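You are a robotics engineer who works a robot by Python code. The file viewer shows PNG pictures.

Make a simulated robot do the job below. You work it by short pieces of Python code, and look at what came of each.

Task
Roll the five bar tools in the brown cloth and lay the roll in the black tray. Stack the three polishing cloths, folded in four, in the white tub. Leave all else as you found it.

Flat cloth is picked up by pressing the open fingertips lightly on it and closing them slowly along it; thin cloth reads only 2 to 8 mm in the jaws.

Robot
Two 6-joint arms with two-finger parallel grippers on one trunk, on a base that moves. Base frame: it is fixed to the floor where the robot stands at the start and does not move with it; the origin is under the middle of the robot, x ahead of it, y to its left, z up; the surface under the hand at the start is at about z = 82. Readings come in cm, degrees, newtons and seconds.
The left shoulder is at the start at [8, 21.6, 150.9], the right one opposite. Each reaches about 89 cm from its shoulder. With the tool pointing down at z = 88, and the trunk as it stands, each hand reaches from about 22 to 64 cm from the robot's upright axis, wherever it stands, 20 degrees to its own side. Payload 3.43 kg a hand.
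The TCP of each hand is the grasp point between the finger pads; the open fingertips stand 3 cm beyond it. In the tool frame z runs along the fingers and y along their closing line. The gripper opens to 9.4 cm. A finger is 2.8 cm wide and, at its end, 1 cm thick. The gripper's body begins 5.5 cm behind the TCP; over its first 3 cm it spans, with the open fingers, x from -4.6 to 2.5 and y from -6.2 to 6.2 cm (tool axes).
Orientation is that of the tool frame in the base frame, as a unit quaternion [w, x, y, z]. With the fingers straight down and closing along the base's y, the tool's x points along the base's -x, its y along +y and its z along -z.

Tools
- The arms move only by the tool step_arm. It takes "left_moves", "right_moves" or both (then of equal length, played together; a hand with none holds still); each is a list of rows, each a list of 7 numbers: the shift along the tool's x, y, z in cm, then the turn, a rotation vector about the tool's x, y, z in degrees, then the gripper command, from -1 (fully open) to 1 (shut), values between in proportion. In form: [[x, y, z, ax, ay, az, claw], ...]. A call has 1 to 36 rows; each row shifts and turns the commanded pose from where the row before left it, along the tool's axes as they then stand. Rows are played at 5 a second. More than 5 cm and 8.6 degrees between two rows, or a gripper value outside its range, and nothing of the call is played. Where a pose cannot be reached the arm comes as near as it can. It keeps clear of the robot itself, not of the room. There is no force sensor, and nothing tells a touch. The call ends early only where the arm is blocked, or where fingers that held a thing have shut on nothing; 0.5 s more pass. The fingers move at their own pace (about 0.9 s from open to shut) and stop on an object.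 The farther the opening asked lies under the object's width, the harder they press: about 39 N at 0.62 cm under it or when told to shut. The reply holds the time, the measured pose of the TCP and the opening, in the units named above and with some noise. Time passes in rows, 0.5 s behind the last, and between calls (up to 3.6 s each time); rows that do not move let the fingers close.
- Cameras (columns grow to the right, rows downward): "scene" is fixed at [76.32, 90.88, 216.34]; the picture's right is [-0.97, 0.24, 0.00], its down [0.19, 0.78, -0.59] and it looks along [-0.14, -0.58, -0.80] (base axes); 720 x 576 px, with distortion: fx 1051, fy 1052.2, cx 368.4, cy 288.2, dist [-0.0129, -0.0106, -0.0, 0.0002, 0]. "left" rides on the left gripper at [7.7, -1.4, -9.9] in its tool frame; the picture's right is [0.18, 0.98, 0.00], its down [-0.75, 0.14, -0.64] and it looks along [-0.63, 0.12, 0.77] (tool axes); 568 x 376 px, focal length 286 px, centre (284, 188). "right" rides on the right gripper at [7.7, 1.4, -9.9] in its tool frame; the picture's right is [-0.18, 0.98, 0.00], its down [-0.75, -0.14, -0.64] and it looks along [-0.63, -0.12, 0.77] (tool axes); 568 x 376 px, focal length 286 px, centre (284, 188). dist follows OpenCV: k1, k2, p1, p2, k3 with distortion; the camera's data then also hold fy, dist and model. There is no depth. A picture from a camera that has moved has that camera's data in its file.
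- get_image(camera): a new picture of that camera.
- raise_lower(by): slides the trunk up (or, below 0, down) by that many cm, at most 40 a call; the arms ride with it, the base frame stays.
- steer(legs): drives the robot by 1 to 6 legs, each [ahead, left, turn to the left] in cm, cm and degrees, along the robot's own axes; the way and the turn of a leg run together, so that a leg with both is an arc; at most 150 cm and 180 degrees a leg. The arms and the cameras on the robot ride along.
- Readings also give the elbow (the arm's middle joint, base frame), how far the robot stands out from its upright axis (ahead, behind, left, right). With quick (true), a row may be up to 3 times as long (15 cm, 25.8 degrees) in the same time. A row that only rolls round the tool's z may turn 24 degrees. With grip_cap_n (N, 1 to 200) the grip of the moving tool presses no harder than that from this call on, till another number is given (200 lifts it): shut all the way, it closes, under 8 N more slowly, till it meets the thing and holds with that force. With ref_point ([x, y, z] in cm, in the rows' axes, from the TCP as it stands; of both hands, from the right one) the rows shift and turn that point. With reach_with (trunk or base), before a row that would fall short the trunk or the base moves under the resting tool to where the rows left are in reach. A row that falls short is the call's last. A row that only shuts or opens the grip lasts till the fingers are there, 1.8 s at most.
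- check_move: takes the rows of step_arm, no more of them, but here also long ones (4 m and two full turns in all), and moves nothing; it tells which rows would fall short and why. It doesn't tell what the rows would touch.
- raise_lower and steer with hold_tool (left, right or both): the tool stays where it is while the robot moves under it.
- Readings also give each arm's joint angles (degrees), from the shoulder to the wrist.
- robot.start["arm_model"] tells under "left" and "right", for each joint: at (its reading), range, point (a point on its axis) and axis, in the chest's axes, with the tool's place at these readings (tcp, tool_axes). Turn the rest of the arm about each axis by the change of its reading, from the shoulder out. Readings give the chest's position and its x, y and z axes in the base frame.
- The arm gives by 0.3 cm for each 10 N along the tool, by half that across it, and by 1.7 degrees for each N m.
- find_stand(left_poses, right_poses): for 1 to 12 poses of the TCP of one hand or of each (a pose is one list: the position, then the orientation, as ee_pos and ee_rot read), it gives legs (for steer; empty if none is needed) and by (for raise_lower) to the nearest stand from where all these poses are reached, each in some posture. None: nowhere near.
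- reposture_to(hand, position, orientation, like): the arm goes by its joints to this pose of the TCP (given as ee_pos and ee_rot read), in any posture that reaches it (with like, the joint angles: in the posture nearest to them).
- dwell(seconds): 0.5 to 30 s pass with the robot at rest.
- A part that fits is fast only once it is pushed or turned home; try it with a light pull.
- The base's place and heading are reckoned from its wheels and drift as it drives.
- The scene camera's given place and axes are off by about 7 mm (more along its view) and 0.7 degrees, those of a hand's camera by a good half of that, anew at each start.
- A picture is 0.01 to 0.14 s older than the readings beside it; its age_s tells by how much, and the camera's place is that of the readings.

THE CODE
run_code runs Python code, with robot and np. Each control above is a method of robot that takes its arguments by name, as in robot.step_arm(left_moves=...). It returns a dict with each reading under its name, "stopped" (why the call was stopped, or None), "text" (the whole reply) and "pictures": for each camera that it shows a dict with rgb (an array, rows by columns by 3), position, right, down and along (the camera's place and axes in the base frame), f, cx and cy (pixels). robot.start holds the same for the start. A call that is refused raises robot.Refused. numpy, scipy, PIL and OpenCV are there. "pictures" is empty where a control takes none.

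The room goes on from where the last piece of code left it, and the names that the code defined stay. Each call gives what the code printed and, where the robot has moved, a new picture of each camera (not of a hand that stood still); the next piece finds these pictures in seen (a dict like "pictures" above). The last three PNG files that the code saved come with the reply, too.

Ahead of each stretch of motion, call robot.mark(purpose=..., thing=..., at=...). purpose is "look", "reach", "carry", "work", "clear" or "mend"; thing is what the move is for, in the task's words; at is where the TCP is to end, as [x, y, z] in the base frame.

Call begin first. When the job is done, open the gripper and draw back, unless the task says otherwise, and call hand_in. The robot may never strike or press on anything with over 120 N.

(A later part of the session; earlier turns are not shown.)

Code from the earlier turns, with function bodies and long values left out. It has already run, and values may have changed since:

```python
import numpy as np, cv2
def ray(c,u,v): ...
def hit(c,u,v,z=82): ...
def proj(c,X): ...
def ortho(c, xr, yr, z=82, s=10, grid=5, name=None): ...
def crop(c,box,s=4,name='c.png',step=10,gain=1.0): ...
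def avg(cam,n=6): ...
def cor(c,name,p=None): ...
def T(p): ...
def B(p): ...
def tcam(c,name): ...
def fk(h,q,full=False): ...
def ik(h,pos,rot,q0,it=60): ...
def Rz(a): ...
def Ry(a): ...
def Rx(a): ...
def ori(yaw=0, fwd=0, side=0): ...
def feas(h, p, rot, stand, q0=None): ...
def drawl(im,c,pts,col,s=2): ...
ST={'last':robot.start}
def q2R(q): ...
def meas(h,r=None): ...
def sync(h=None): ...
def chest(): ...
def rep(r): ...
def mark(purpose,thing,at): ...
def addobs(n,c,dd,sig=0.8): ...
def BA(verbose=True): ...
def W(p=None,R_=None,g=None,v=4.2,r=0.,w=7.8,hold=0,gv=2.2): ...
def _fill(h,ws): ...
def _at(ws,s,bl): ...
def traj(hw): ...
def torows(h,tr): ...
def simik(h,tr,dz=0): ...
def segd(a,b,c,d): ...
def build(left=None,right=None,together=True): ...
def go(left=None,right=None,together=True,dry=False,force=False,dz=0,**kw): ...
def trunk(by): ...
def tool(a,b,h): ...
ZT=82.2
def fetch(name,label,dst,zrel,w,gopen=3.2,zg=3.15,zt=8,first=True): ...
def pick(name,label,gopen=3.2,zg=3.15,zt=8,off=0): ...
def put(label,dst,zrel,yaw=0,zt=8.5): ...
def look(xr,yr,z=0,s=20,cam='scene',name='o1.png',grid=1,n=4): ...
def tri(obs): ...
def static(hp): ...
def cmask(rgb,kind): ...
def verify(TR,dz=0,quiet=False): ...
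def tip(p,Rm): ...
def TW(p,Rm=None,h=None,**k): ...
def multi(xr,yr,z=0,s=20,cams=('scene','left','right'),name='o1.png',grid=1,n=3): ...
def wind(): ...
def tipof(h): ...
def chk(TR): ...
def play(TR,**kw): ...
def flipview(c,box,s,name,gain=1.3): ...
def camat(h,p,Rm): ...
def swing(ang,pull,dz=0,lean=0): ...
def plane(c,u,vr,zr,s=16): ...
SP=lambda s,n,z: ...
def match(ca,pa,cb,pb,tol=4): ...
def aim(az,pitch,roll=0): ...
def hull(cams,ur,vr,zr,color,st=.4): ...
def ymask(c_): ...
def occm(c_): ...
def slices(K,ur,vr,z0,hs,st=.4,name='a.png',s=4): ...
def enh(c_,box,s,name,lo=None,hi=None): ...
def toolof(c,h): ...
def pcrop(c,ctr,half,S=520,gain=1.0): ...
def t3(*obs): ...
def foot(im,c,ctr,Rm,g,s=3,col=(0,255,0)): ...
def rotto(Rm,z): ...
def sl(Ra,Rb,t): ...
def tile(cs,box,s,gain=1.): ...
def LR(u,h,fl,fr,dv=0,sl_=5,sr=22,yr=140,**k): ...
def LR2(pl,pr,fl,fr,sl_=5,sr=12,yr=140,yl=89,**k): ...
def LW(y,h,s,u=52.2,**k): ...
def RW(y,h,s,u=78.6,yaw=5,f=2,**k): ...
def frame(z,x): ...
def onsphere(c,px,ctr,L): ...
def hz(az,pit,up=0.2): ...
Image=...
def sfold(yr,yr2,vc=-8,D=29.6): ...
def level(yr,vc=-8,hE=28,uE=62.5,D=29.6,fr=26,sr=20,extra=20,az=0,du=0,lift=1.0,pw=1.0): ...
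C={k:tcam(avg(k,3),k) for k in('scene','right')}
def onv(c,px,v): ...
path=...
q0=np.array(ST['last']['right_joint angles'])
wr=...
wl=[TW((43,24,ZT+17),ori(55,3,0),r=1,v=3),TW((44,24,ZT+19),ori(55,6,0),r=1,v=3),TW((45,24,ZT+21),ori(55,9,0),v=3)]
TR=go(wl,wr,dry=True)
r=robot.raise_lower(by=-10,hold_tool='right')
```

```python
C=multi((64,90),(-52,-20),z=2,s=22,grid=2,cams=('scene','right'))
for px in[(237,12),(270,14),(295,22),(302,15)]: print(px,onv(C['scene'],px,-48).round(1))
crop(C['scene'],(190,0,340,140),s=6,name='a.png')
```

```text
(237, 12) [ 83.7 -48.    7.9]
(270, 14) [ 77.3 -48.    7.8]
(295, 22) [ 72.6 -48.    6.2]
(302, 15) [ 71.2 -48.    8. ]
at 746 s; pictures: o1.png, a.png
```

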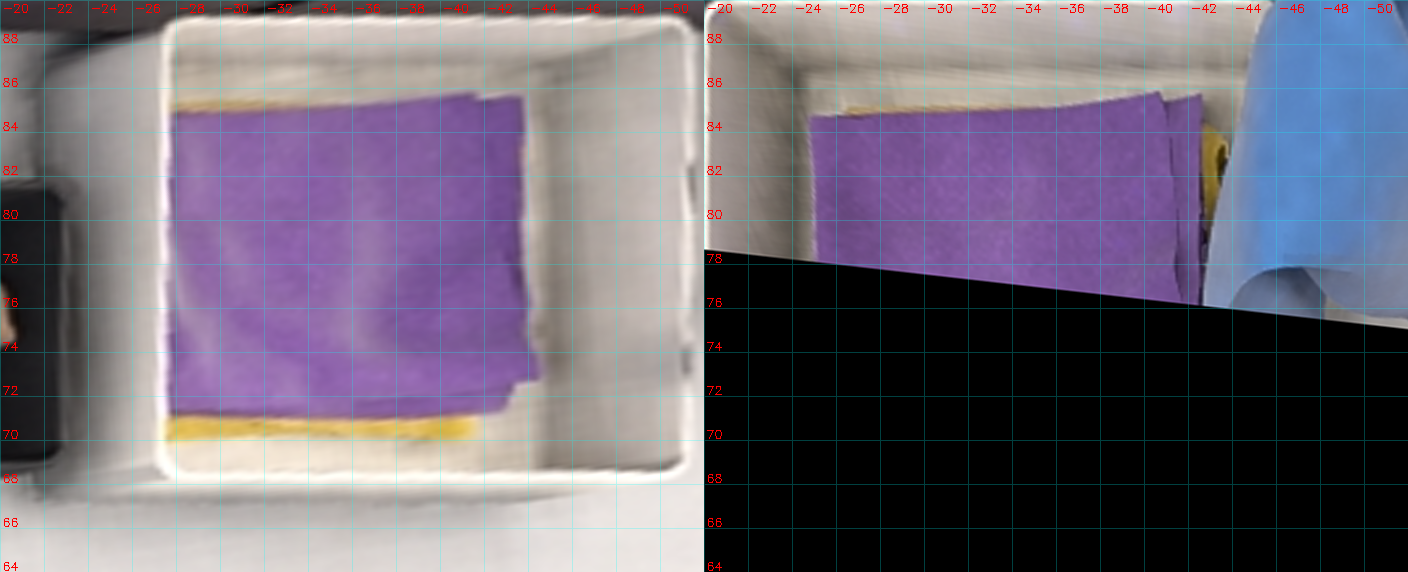

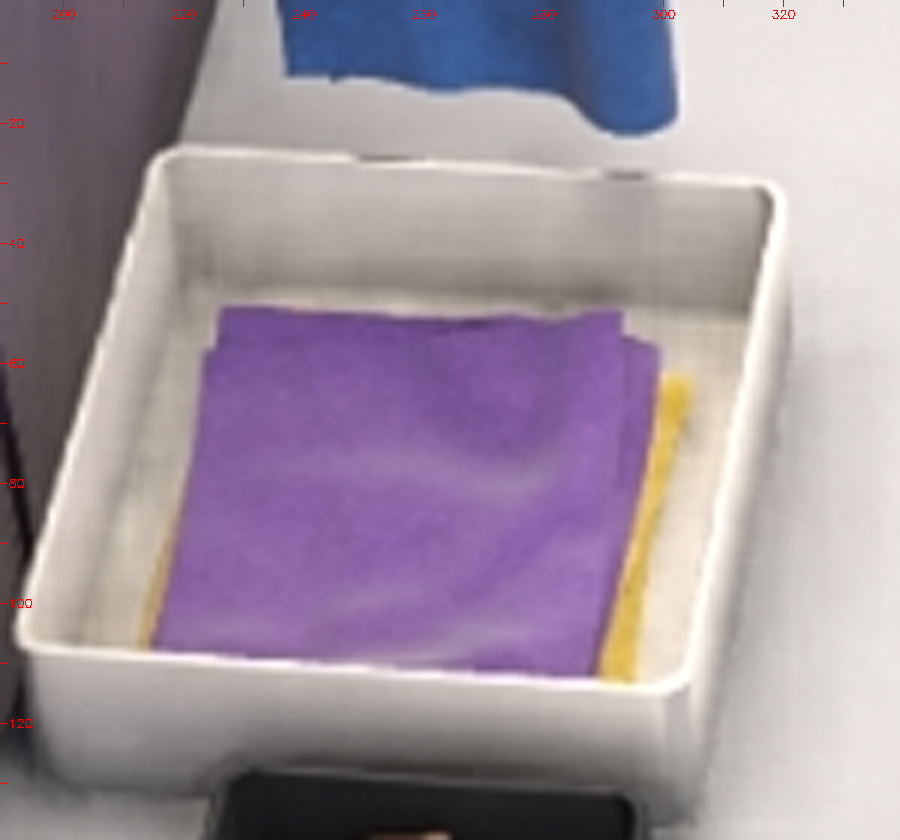

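```python
k=dict(u=78.3,yaw=3,r=2.5,v=2.6)
wr=[RW(-49.6,22.2,4,**k),RW(-45,19,-3,**k),RW(-38,14.5,-10,**k),RW(-31,10,-14,**k),RW(-27.8,6.8,-13,u=78.3,yaw=3,v=2.2)]
TR=go(right=wr,dry=True); chk(TR)
mark('carry','blue polishing cloth',wr[-1]['p'])
go(right=wr)
C={k_:tcam(avg(k_,3),k_) for k_ in('scene','right')}
crop(C['scene'],(190,0,340,140),s=6,name='a.png')
```

```text
right rows 13 ik miss 0.00cm 0.0deg @2 max dq 4 j6 min -105 j4 min 45 elbow zmin 116 body low 13.6 qend [-2, 43, 0, 45, -13, -86, 0]
arm-arm clearance 32.0 @12
every row is in reach
t=748.6 stopped=None chest=140.8
 left [44.63 24.04 96.22] z[ 0.15  0.   -0.99] gap 6.08 err [ 0.02  0.06 -0.06] 0.0deg q[14, -16, 0, 134, 2, -110, 42]
 right [ 78.13 -27.02  91.97] z[ 0.03 -0.22 -0.97] gap 0.34 err [-0.07  0.1   0.05] 0.2deg q[-2, 43, 0, 45, -13, -87, 0]
at 749 s; pictures: scene, right, a.png
```

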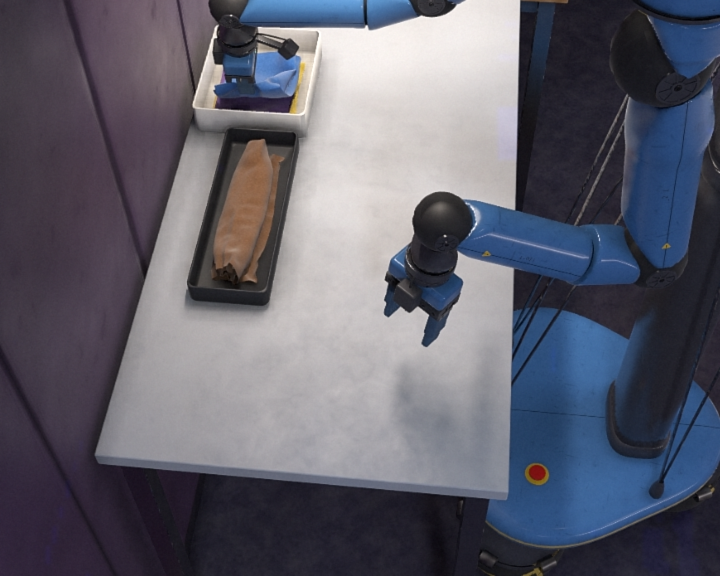

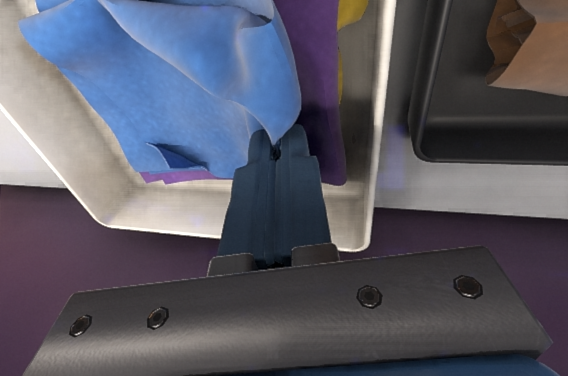

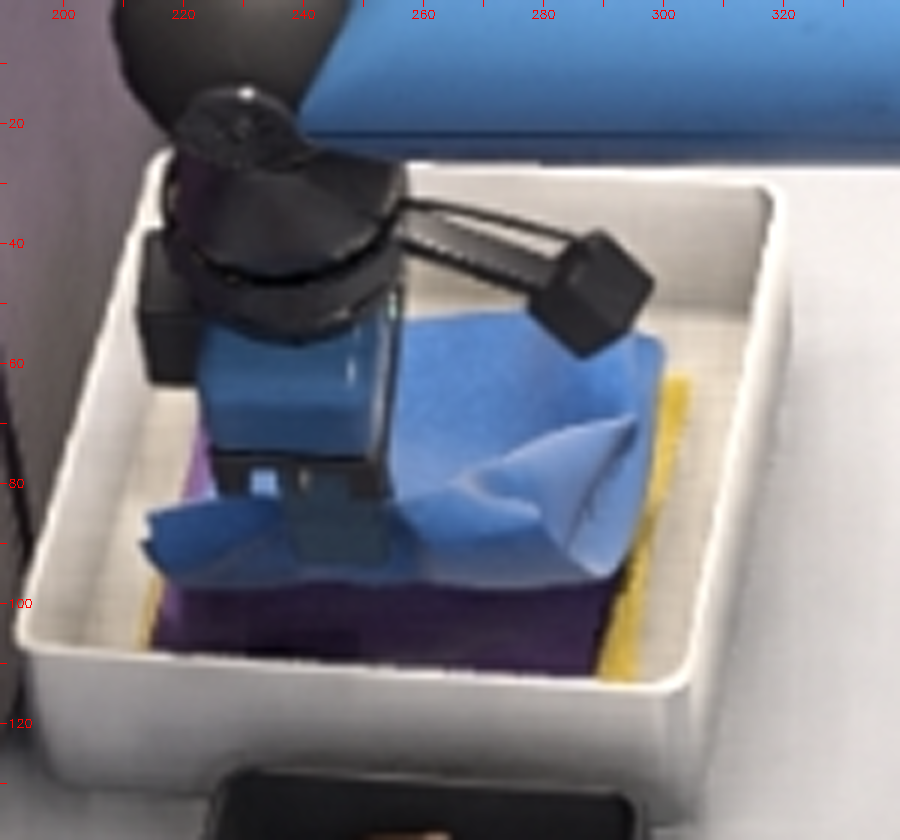

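```python
wr=[RW(-27.0,3.7,-10,u=78.3,yaw=3,v=1.4)]
mark('carry','blue polishing cloth',wr[-1]['p']); go(right=wr)
wr=[RW(-26.9,3.7,-10,u=78.3,yaw=3,g=2.2),RW(-26.3,8.5,-8,u=78.3,yaw=3,g=2.2,v=1.8,r=2),TW((77,-34,ZT+12.5),ori(3,4,-2),g=2.2,v=3)]
TR=go(right=wr,dry=True)
mark('clear','blue polishing cloth',wr[-1]['p']); go(right=wr)
C=multi((66,88),(-48,-20),z=3,s=30,grid=2,cams=('scene','right'))
crop(C['scene'],(190,0,340,140),s=6,name='a.png')
```

```text
t=749.9 stopped=None chest=140.8
 left [44.63 24.04 96.22] z[ 0.15  0.   -0.99] gap 6.08 err [ 0.02  0.06 -0.06] 0.0deg q[14, -16, 0, 134, 2, -110, 42]
 right [ 78.16 -26.41  88.84] z[ 0.03 -0.17 -0.98] gap 0.34 err [-0.03  0.07 -0.01] 0.3deg q[-2, 45, 0, 36, -10, -79, 0]
right rows 9 ik miss 0.00cm 0.0deg @5 max dq 6 j6 min -98 j4 min 36 elbow zmin 115 body low 10.9 qend [8, 39, 0, 63, -1, -98, -12]
arm-arm clearance 32.0 @2
t=757.6 stopped=None chest=140.8
 left [44.62 24.04 96.23] z[ 0.15  0.   -0.99] gap 6.08 err [ 0.01  0.06 -0.05] 0.0deg q[14, -16, 0, 134, 2, -110, 42]
 right [ 76.72 -33.85  97.71] z[ 0.07 -0.03 -1.  ] gap 2.24 err [-0.07  0.04  0.02] 0.5deg q[8, 39, 0, 64, -1, -98, -12]
at 758 s; pictures: scene, right, o1.png, a.png
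```

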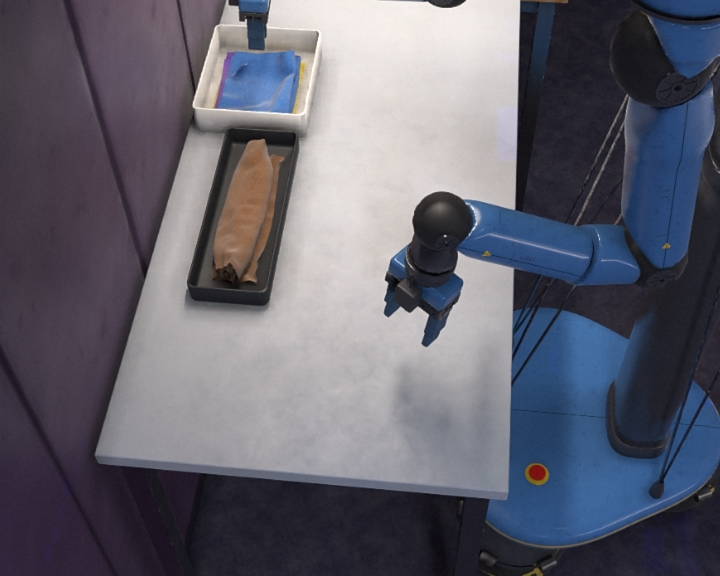

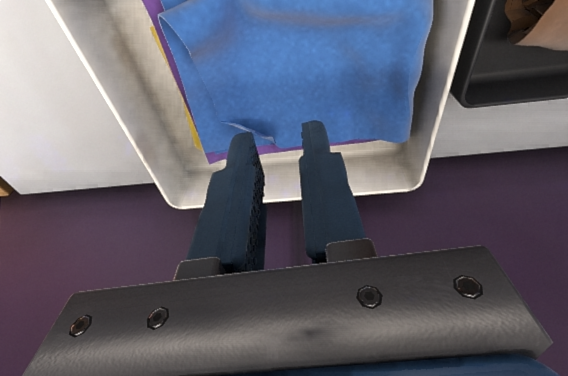

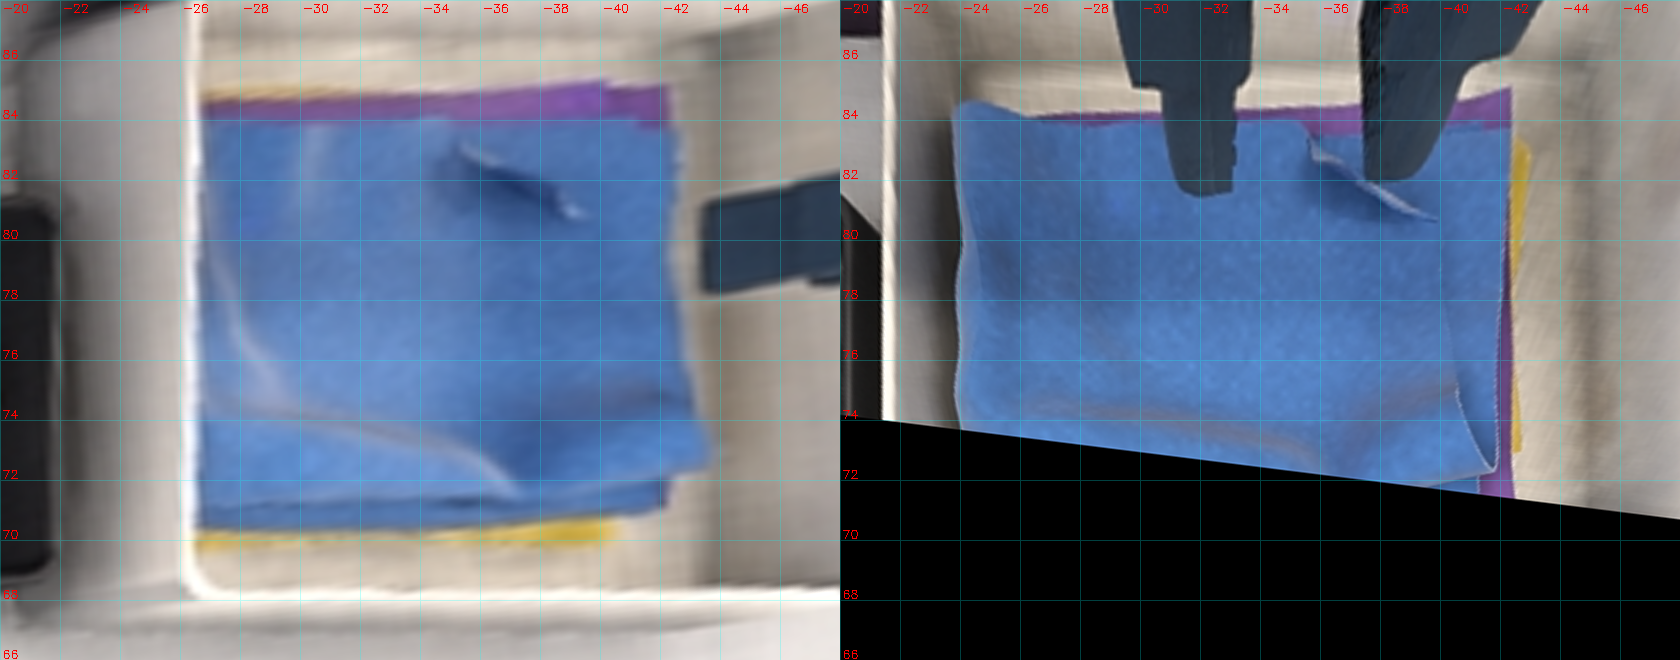

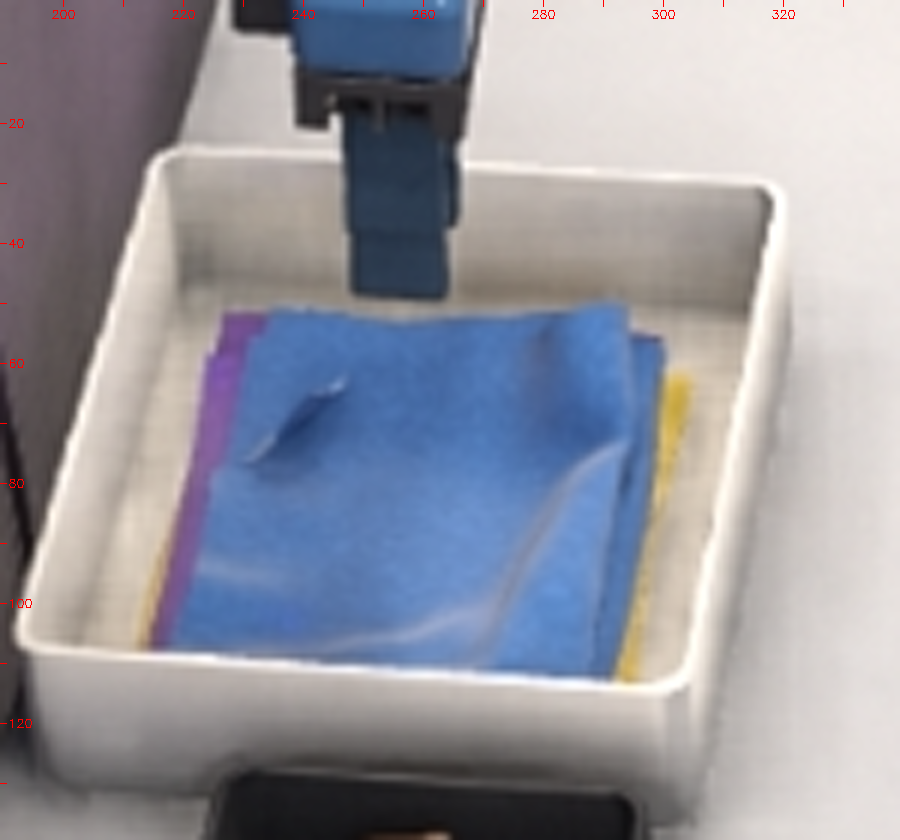

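```python
C={k_:tcam(avg(k_,5),k_) for k_ in('scene','right')}
crop(C['right'],(180,80,320,180),s=8,name='b.png',gain=1.2)
crop(C['scene'],(215,45,265,90),s=18,name='a.png',gain=1.2)
```

```text
at 758 s; pictures: b.png, a.png
```

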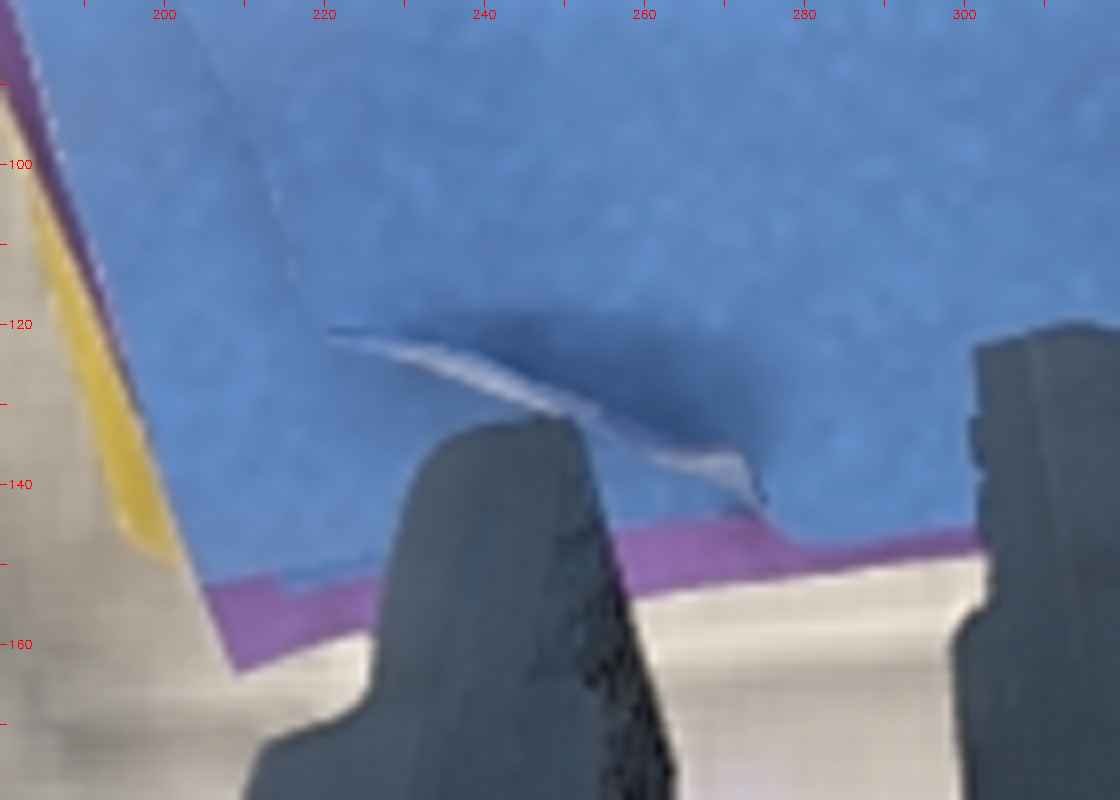

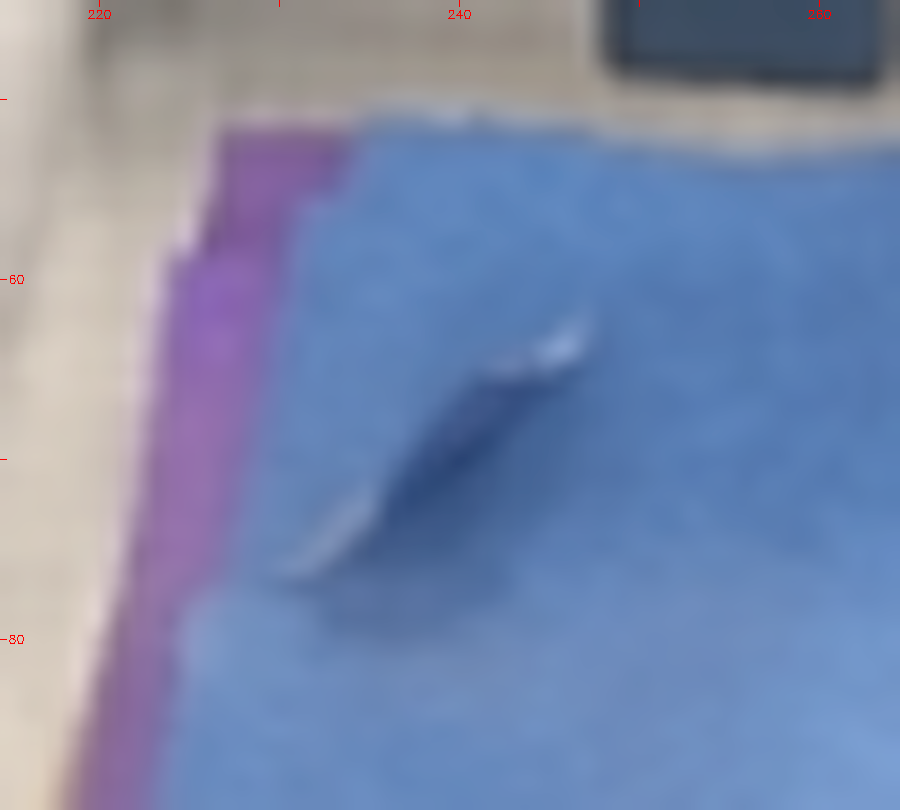

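```python
A_=t3((C['right'],(219,120.5)),(C['scene'],(247.5,62.5)))
B_=t3((C['right'],(278,147.5)),(C['scene'],(227,77.5)))
t3((C['right'],(209.5,163.5)),(C['scene'],(226.5,51.7)))
t3((C['right'],(205,153)),(C['scene'],(234.5,51.2)))
t3((C['right'],(215,153)),(C['scene'],(231.5,56)))
# tub far rim
for px in[(178,208),(415,190),(300,200)]: print(hit(C['right'],*px,ZT+7).round(1))
crop(C['right'],(140,0,460,230),s=3.5,name='b.png',gain=1.2)
```

```text
[ 80.91 -40.23   2.36] [[0.0, -0.2], [-0.1, -0.1]]
[ 83.99 -35.38   2.76] [[0.3, -1.3], [-0.5, -0.4]]
[ 85.26 -42.4    2.82] [[-0.1, 0.4], [0.1, 0.2]]
[ 83.65 -42.23   3.22] [[-0.0, 0.1], [0.0, 0.0]]
[ 84.19 -41.54   2.6 ] [[0.0, -0.0], [-0.0, -0.0]]
[ 86.8 -45.   89.2]
[ 86.8 -23.9  89.2]
[ 87.  -33.7  89.2]
at 758 s; pictures: b.png
```

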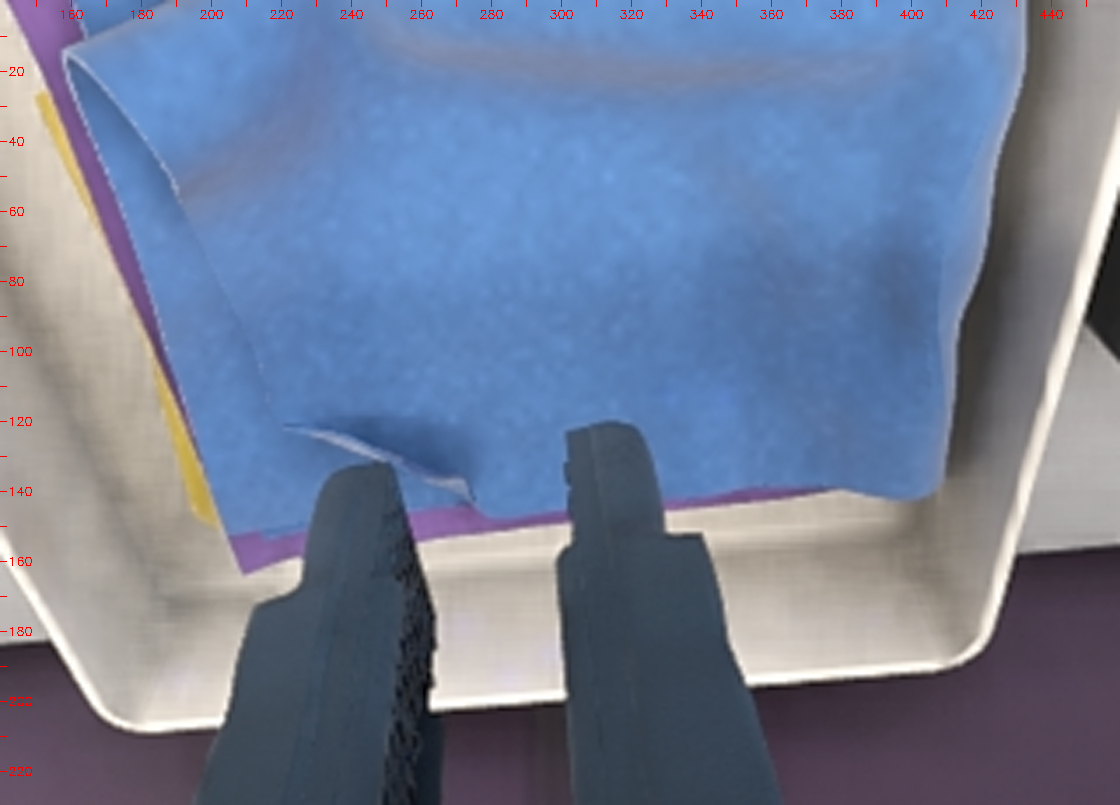

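```python
n_=np.array([.85,-.525]); m_=np.array([82.15,-38.1]); Rs_=aim(-31.7,90-14)
print(Rs_.round(2))
def SW(s,h,**k): return TW((*(m_+s*n_),ZT+h),Rs_,**k)
w1=[SW(-4.3,6.0,g=0,r=1.5),SW(-3.7,3.65,g=0,v=1.6)]
w2=[SW(.6,3.45,v=.9,r=.5),SW(1.4,2.9,v=.7)]
TR=go(right=w1+w2,dry=True); chk(TR)
mark('mend','blue polishing cloth',w1[-1]['p']); go(right=w1)
C={k_:tcam(avg(k_,4),k_) for k_ in('scene','right')}
crop(C['right'],(150,60,400,260),s=4,name='b.png',gain=1.3)
crop(C['scene'],(200,30,290,110),s=10,name='a.png',gain=1.2)
```

```text
[[-0.83  0.53  0.21]
 [ 0.51  0.85 -0.13]
 [-0.24  0.   -0.97]]
right rows 15 ik miss 0.91cm 0.3deg @14 max dq 15 j6 min -96 j4 min 10 elbow zmin 113 body low 10.5 qend [10, 57, 0, 10, -6, -54, 24]
arm-arm clearance 32.1 @14
right hand would fall short: row 14, 15 (row 14: the arm is stretched; short by 0.6 cm and 0.0 degrees; the last pose is in reach with the trunk moved by -15.0 cm; with reach_with the robot looks for a place from which the rows are in reach)
t=759.4 stopped=None chest=140.8
 left [44.64 24.01 96.23] z[ 0.15  0.   -0.99] gap 6.08 err [ 0.03  0.03 -0.05] 0.0deg q[14, -16, 0, 134, 2, -110, 42]
 right [ 78.3  -35.69  88.71] z[ 0.21 -0.12 -0.97] gap 0.00 err [-0.09  0.09 -0.05] 0.4deg q[8, 37, 0, 50, -5, -74, 24]
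at 759 s; pictures: scene, right, b.png, a.png
```

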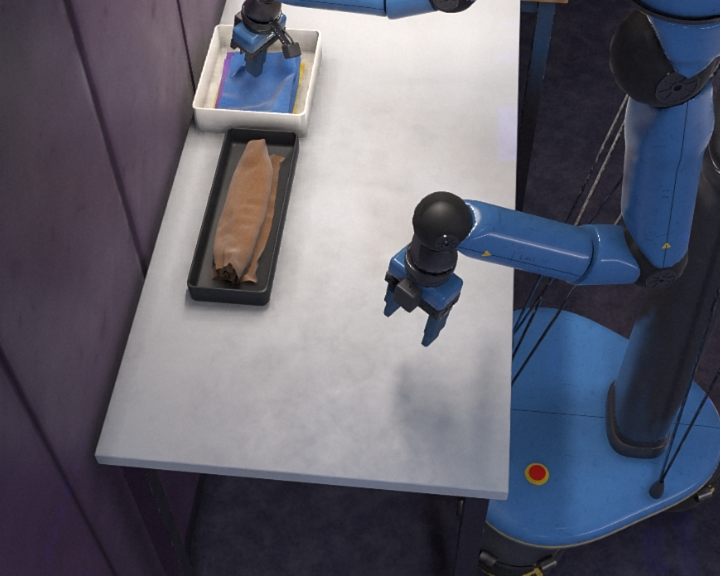

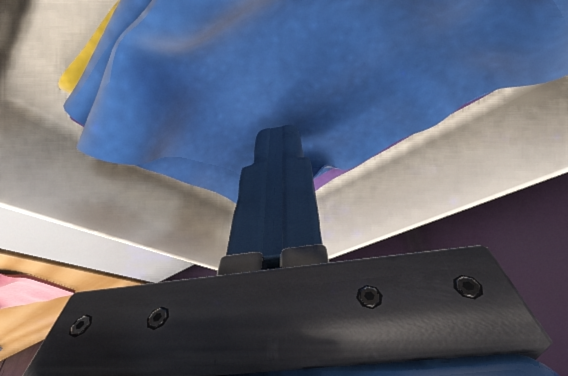

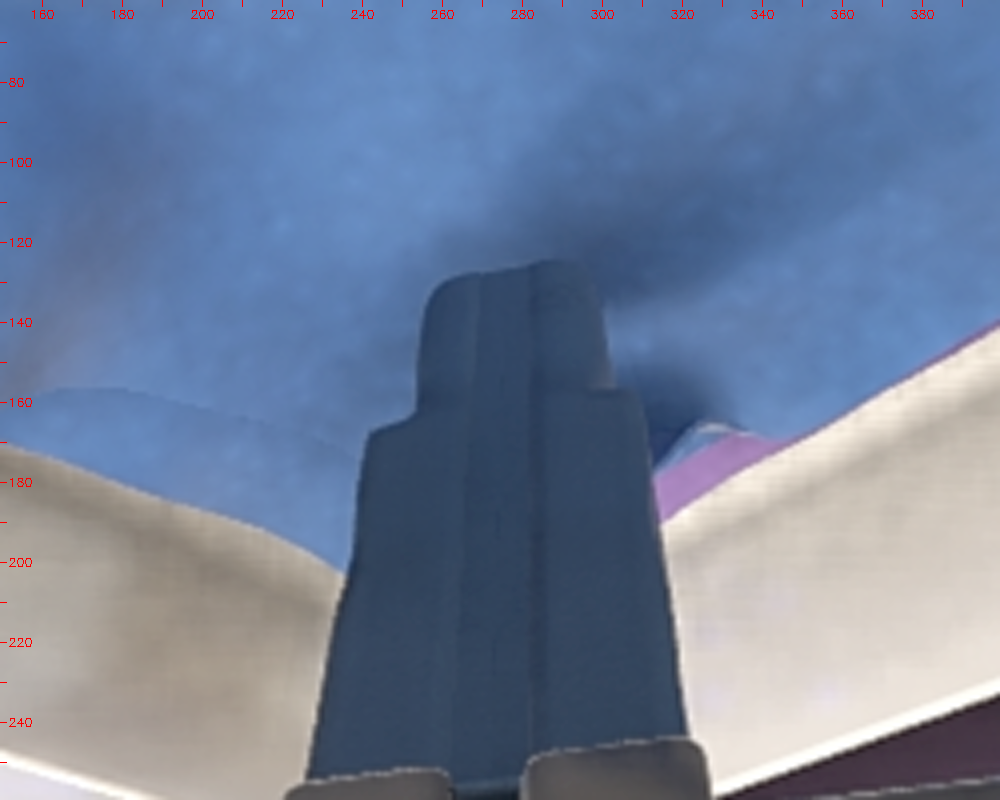

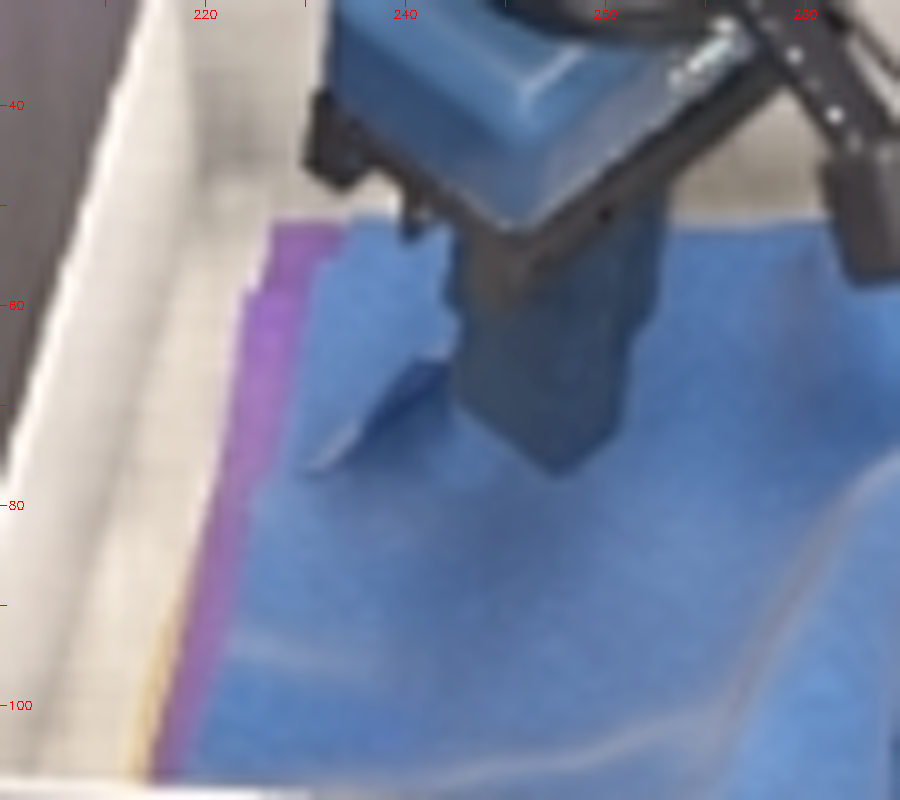

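```python
def SW(s,h,lean,**k): return TW((*(m_+s*n_),ZT+h+1.4*np.sin(np.radians(lean))),aim(-31.7,90-lean),**k)
w2=[SW(-1.5,3.1,18,v=.9,r=.5),SW(.8,2.95,22,v=.9,r=.5),SW(1.8,2.45,24,v=.6,hold=2)]
w3=[SW(1.7,5.5,22,v=1.6,r=1.2),SW(-2,9.5,14,r=2,v=2.5),TW((76,-34,ZT+13),ori(-12,6,-2),g=4,v=2.5)]
TR=go(right=w2+w3,dry=True); chk(TR)
mark('mend','blue polishing cloth',w2[-1]['p']); go(right=w2)
C={k_:tcam(avg(k_,3),k_) for k_ in('scene','right')}
crop(C['right'],(150,60,400,260),s=4,name='b.png',gain=1.3)
crop(C['scene'],(200,30,290,110),s=10,name='a.png',gain=1.2)
```

```text
right rows 18 ik miss 0.02cm 0.0deg @2 max dq 8 j6 min -99 j4 min 35 elbow zmin 114 body low 9.7 qend [9, 36, 0, 70, -1, -99, 3]
arm-arm clearance 32.1 @12
every row is in reach
t=761.4 stopped=None chest=140.8
 left [44.63 24.03 96.23] z[ 0.15  0.   -0.99] gap 6.08 err [ 0.01  0.05 -0.05] 0.0deg q[14, -16, 0, 134, 2, -110, 42]
 right [ 82.62 -38.34  88.01] z[ 0.34 -0.21 -0.91] gap 0.00 err [-0.02  0.06  0.05] 0.3deg q[9, 43, 0, 35, -10, -56, 26]
at 761 s; pictures: scene, right, b.png, a.png
```

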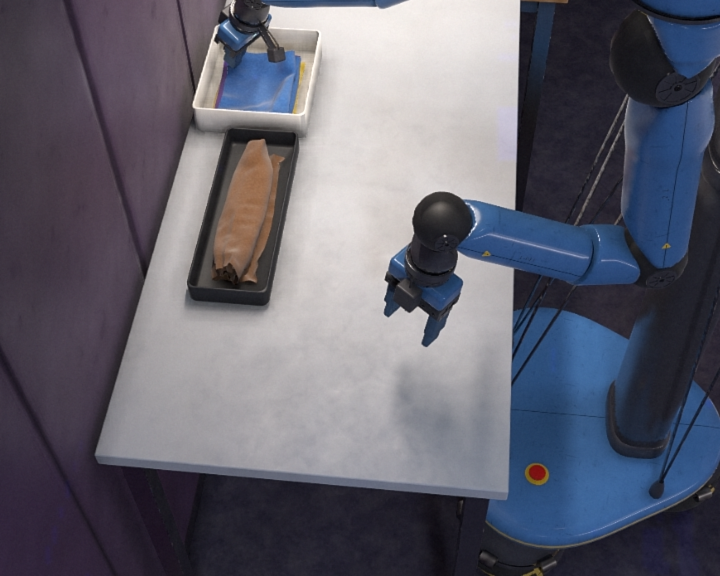

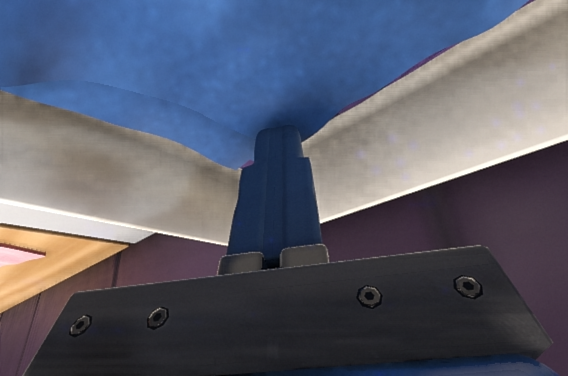

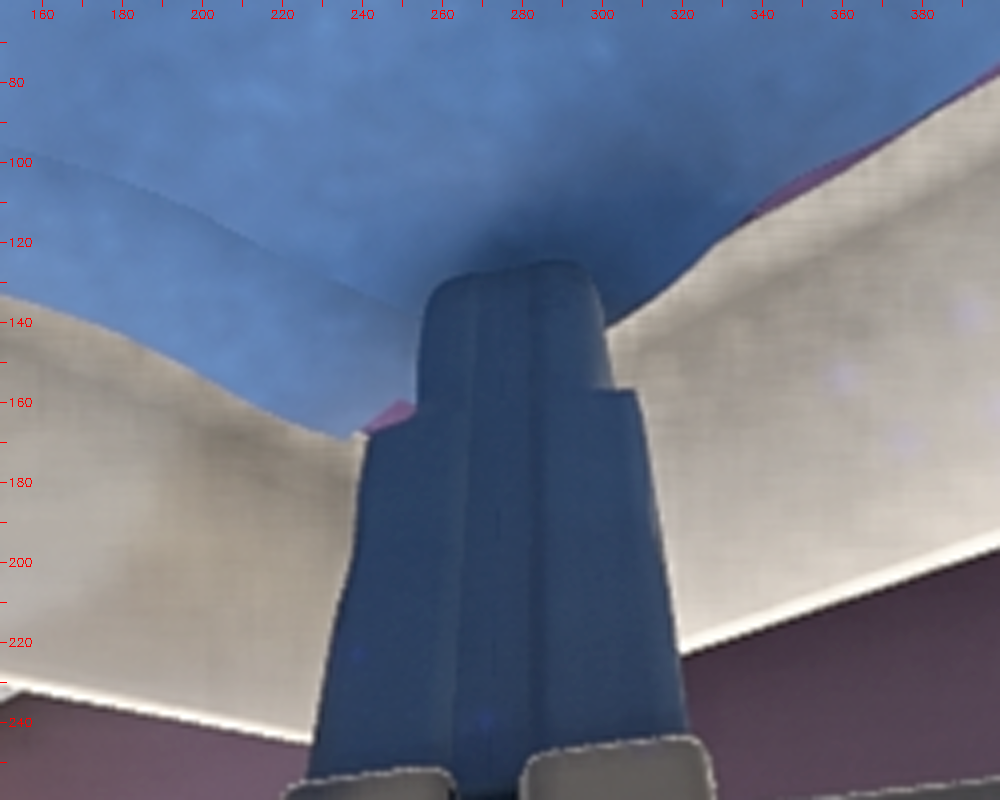

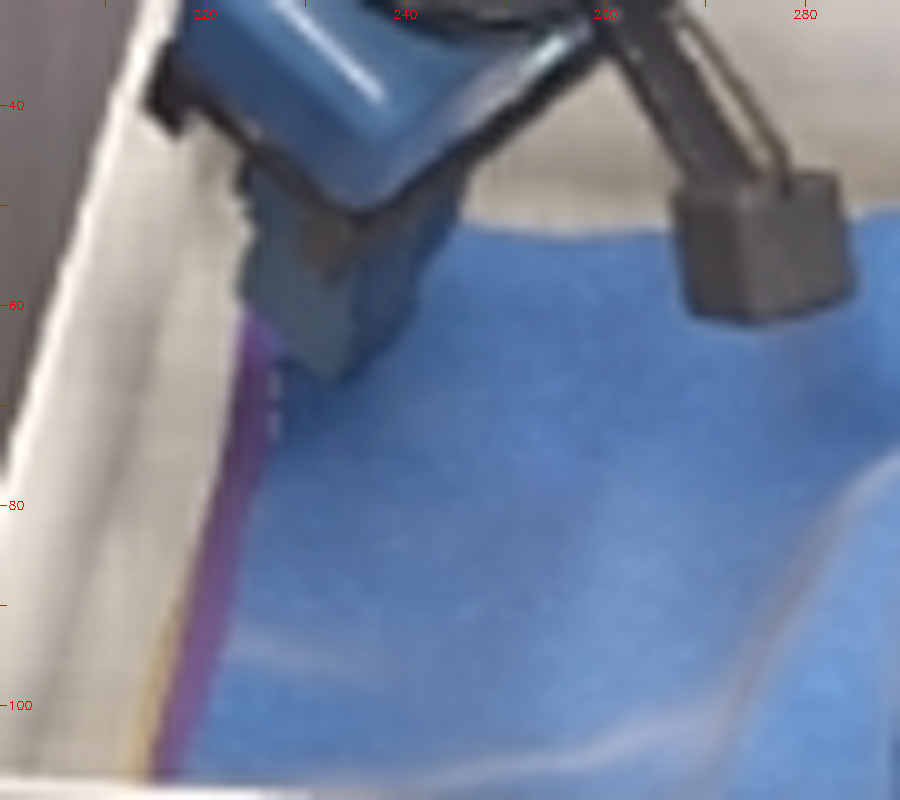

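```python
w3=[SW(1.7,5.5,22,v=1.6,r=1.2),SW(-2,10,14,r=2,v=2.8),TW((74,-34,ZT+17),ori(-8,12,-2),g=8.5,v=3)]
mark('clear','blue polishing cloth',w3[-1]['p']); go(right=w3)
C=multi((66,88),(-48,-20),z=3,s=30,grid=2,cams=('scene','right'),n=4)
crop(C['scene'],(190,0,340,140),s=6,name='a.png')
crop(C['right'],(120,0,460,230),s=3.5,name='b.png',gain=1.1)
```

```text
t=763.7 stopped=None chest=140.8
 left [44.62 24.03 96.23] z[ 0.15  0.   -0.99] gap 6.08 err [ 0.    0.04 -0.05] 0.0deg q[14, -16, 0, 134, 2, -110, 42]
 right [ 73.33 -33.88 102.17] z[ 0.21 -0.03 -0.98] gap 8.48 err [-0.04  0.02  0.04] 0.1deg q[9, 30, 0, 87, 0, -105, -2]
at 764 s; pictures: scene, right, o1.png, a.png, b.png
```

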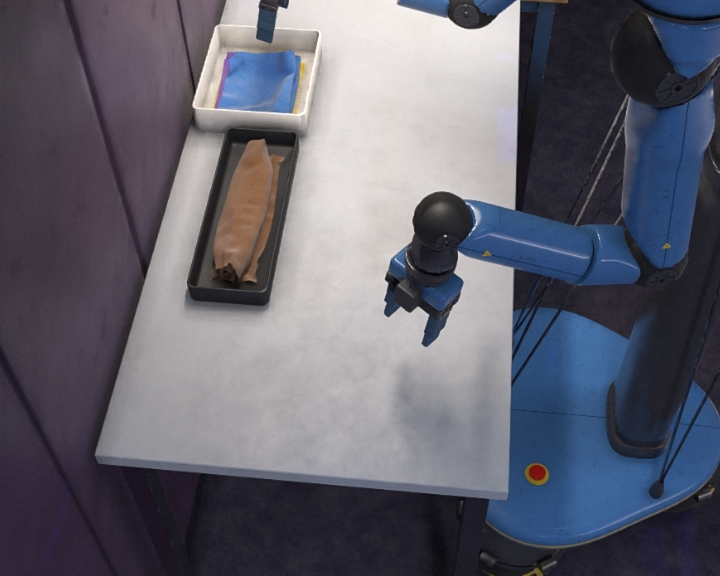

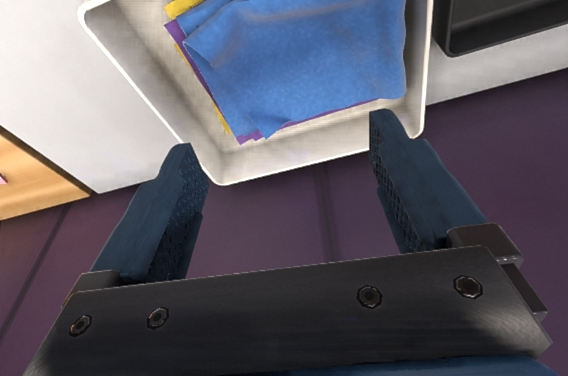

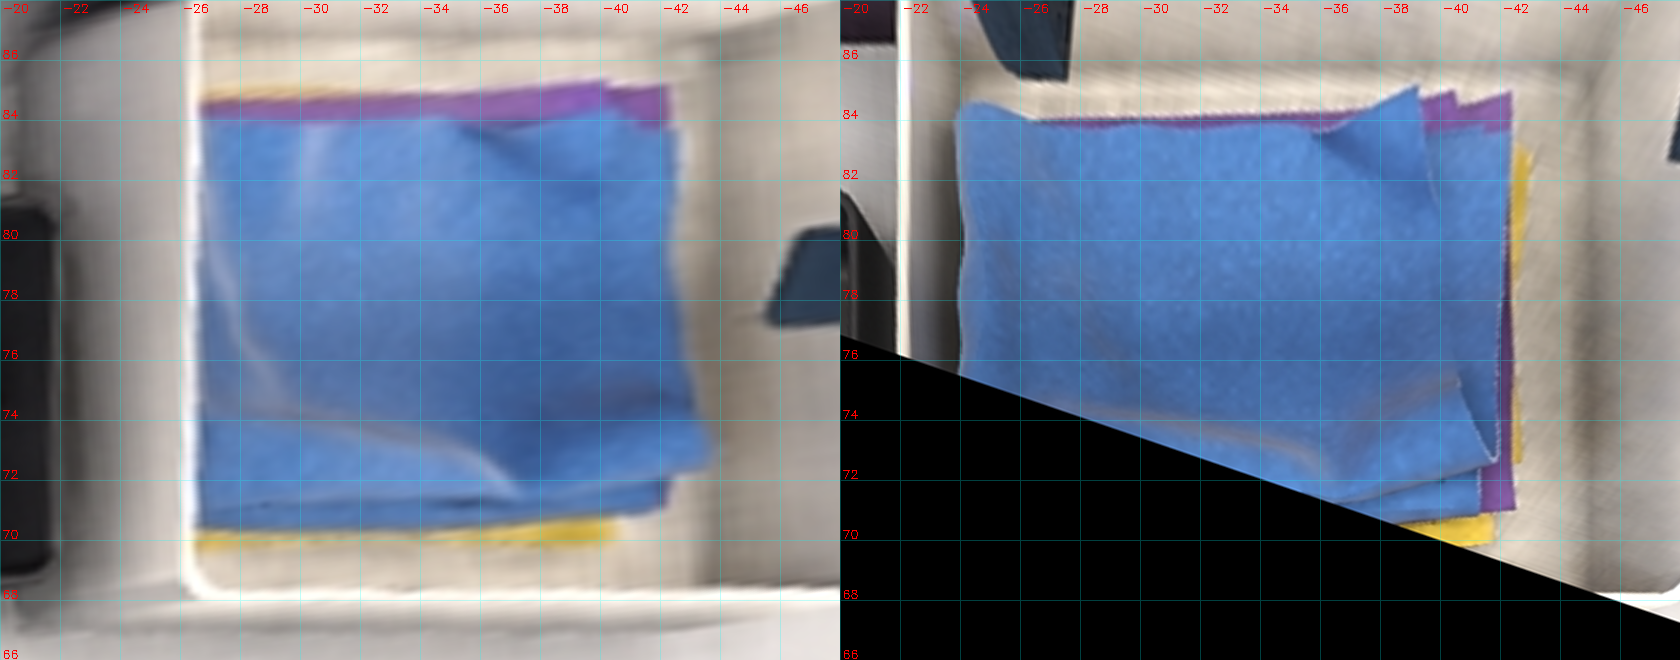

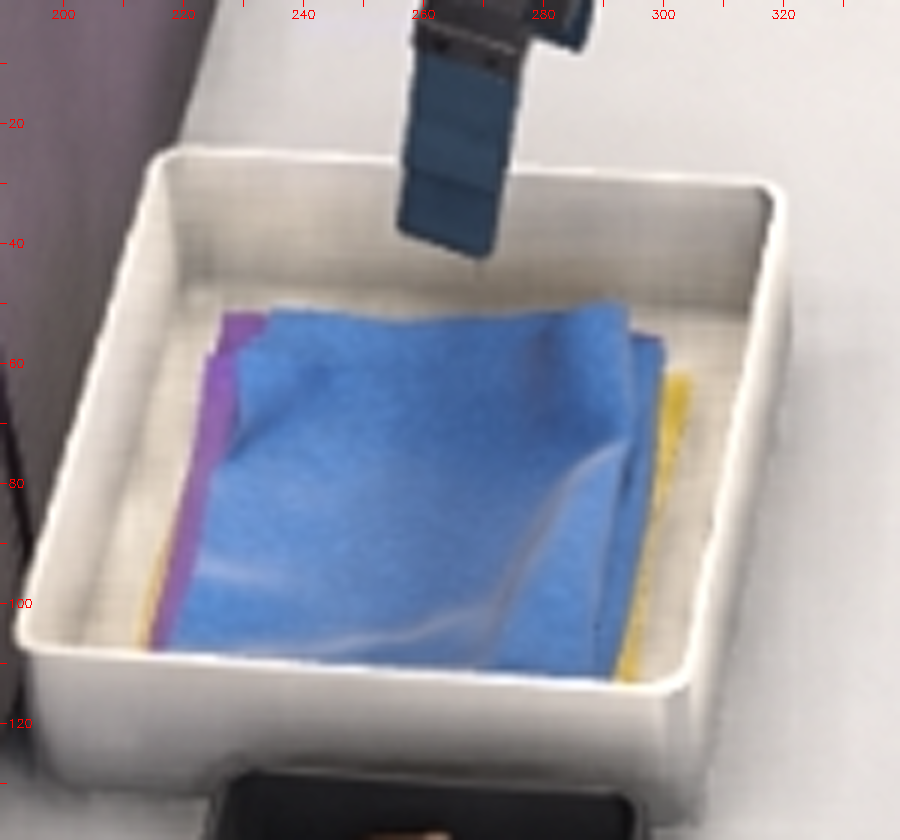

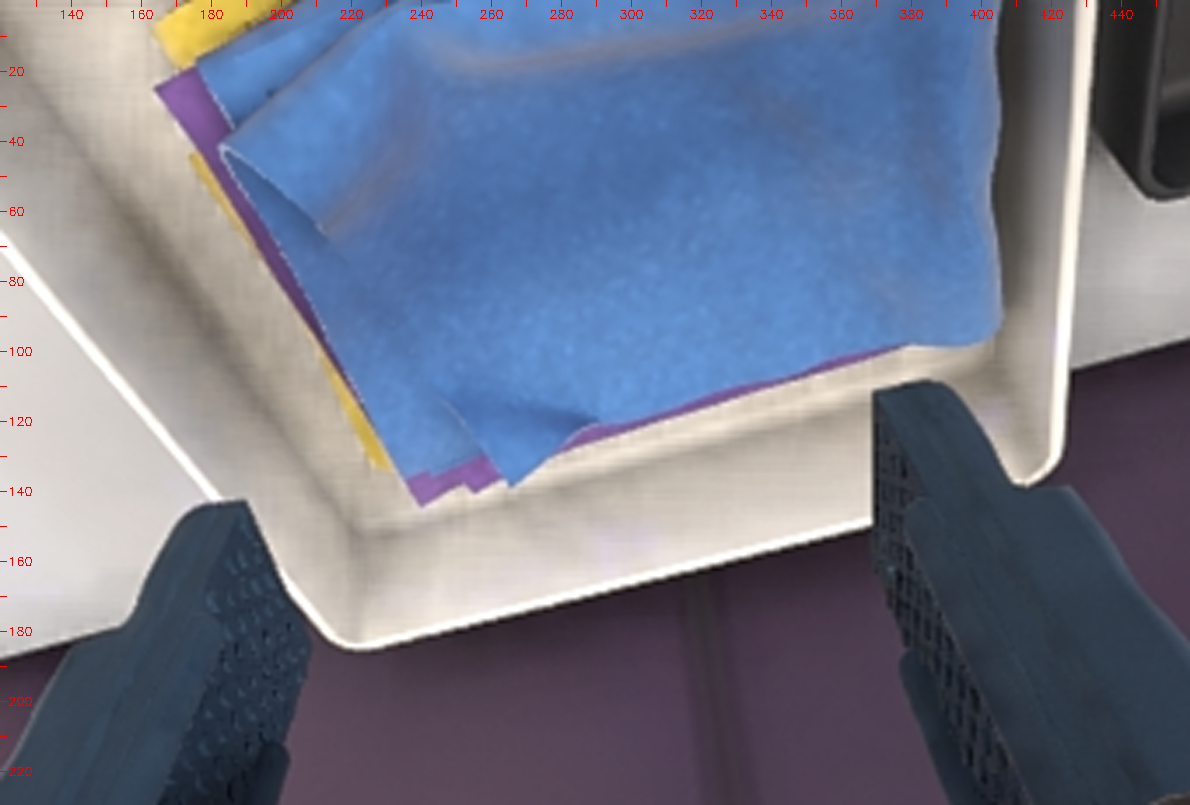

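```python
wr=[TW((56,-32,ZT+18),ori(-3,20,0),g=9.4,v=3.5)]
wl=[W(g=9.4)]
TR=go(wl,wr,dry=True); chk(TR)
mark('clear','polishing cloths',wr[-1]['p']); go(wl,wr)
C={k_:tcam(avg(k_,5),k_) for k_ in('scene','right')}
crop(C['scene'],(170,10,350,310),s=4,name='a.png',gain=1.1)
Image.fromarray(np.concatenate([np.asarray(robot.start['pictures']['scene']['rgb']).astype('uint8'),np.clip(C['scene']['rgb'],0,255).astype('uint8')],1)).save('b.png')
```

```text
left rows 7 ik miss 0.00cm 0.0deg @0 max dq 0 j6 min -110 j4 min 134 elbow zmin 105 body low 18.5 qend [14, -16, 0, 134, 2, -110, 42]
right rows 7 ik miss 0.00cm 0.0deg @1 max dq 8 j6 min -111 j4 min 91 elbow zmin 105 body low 24.8 qend [14, 0, 0, 130, 5, -111, -8]
arm-arm clearance 32.0 @6
every row is in reach
t=765.7 stopped=None chest=140.8
 left [44.62 24.02 96.29] z[ 0.16  0.   -0.99] gap 9.39 err [0.01 0.04 0.01] 0.4deg q[14, -16, 0, 134, 2, -109, 42]
 right [ 54.92 -32.07 103.07] z[ 0.34  0.   -0.94] gap 9.28 err [-0.06 -0.07  0.05] 0.3deg q[14, 0, 0, 130, 5, -111, -8]
at 766 s; pictures: scene, right, left, a.png, b.png
```

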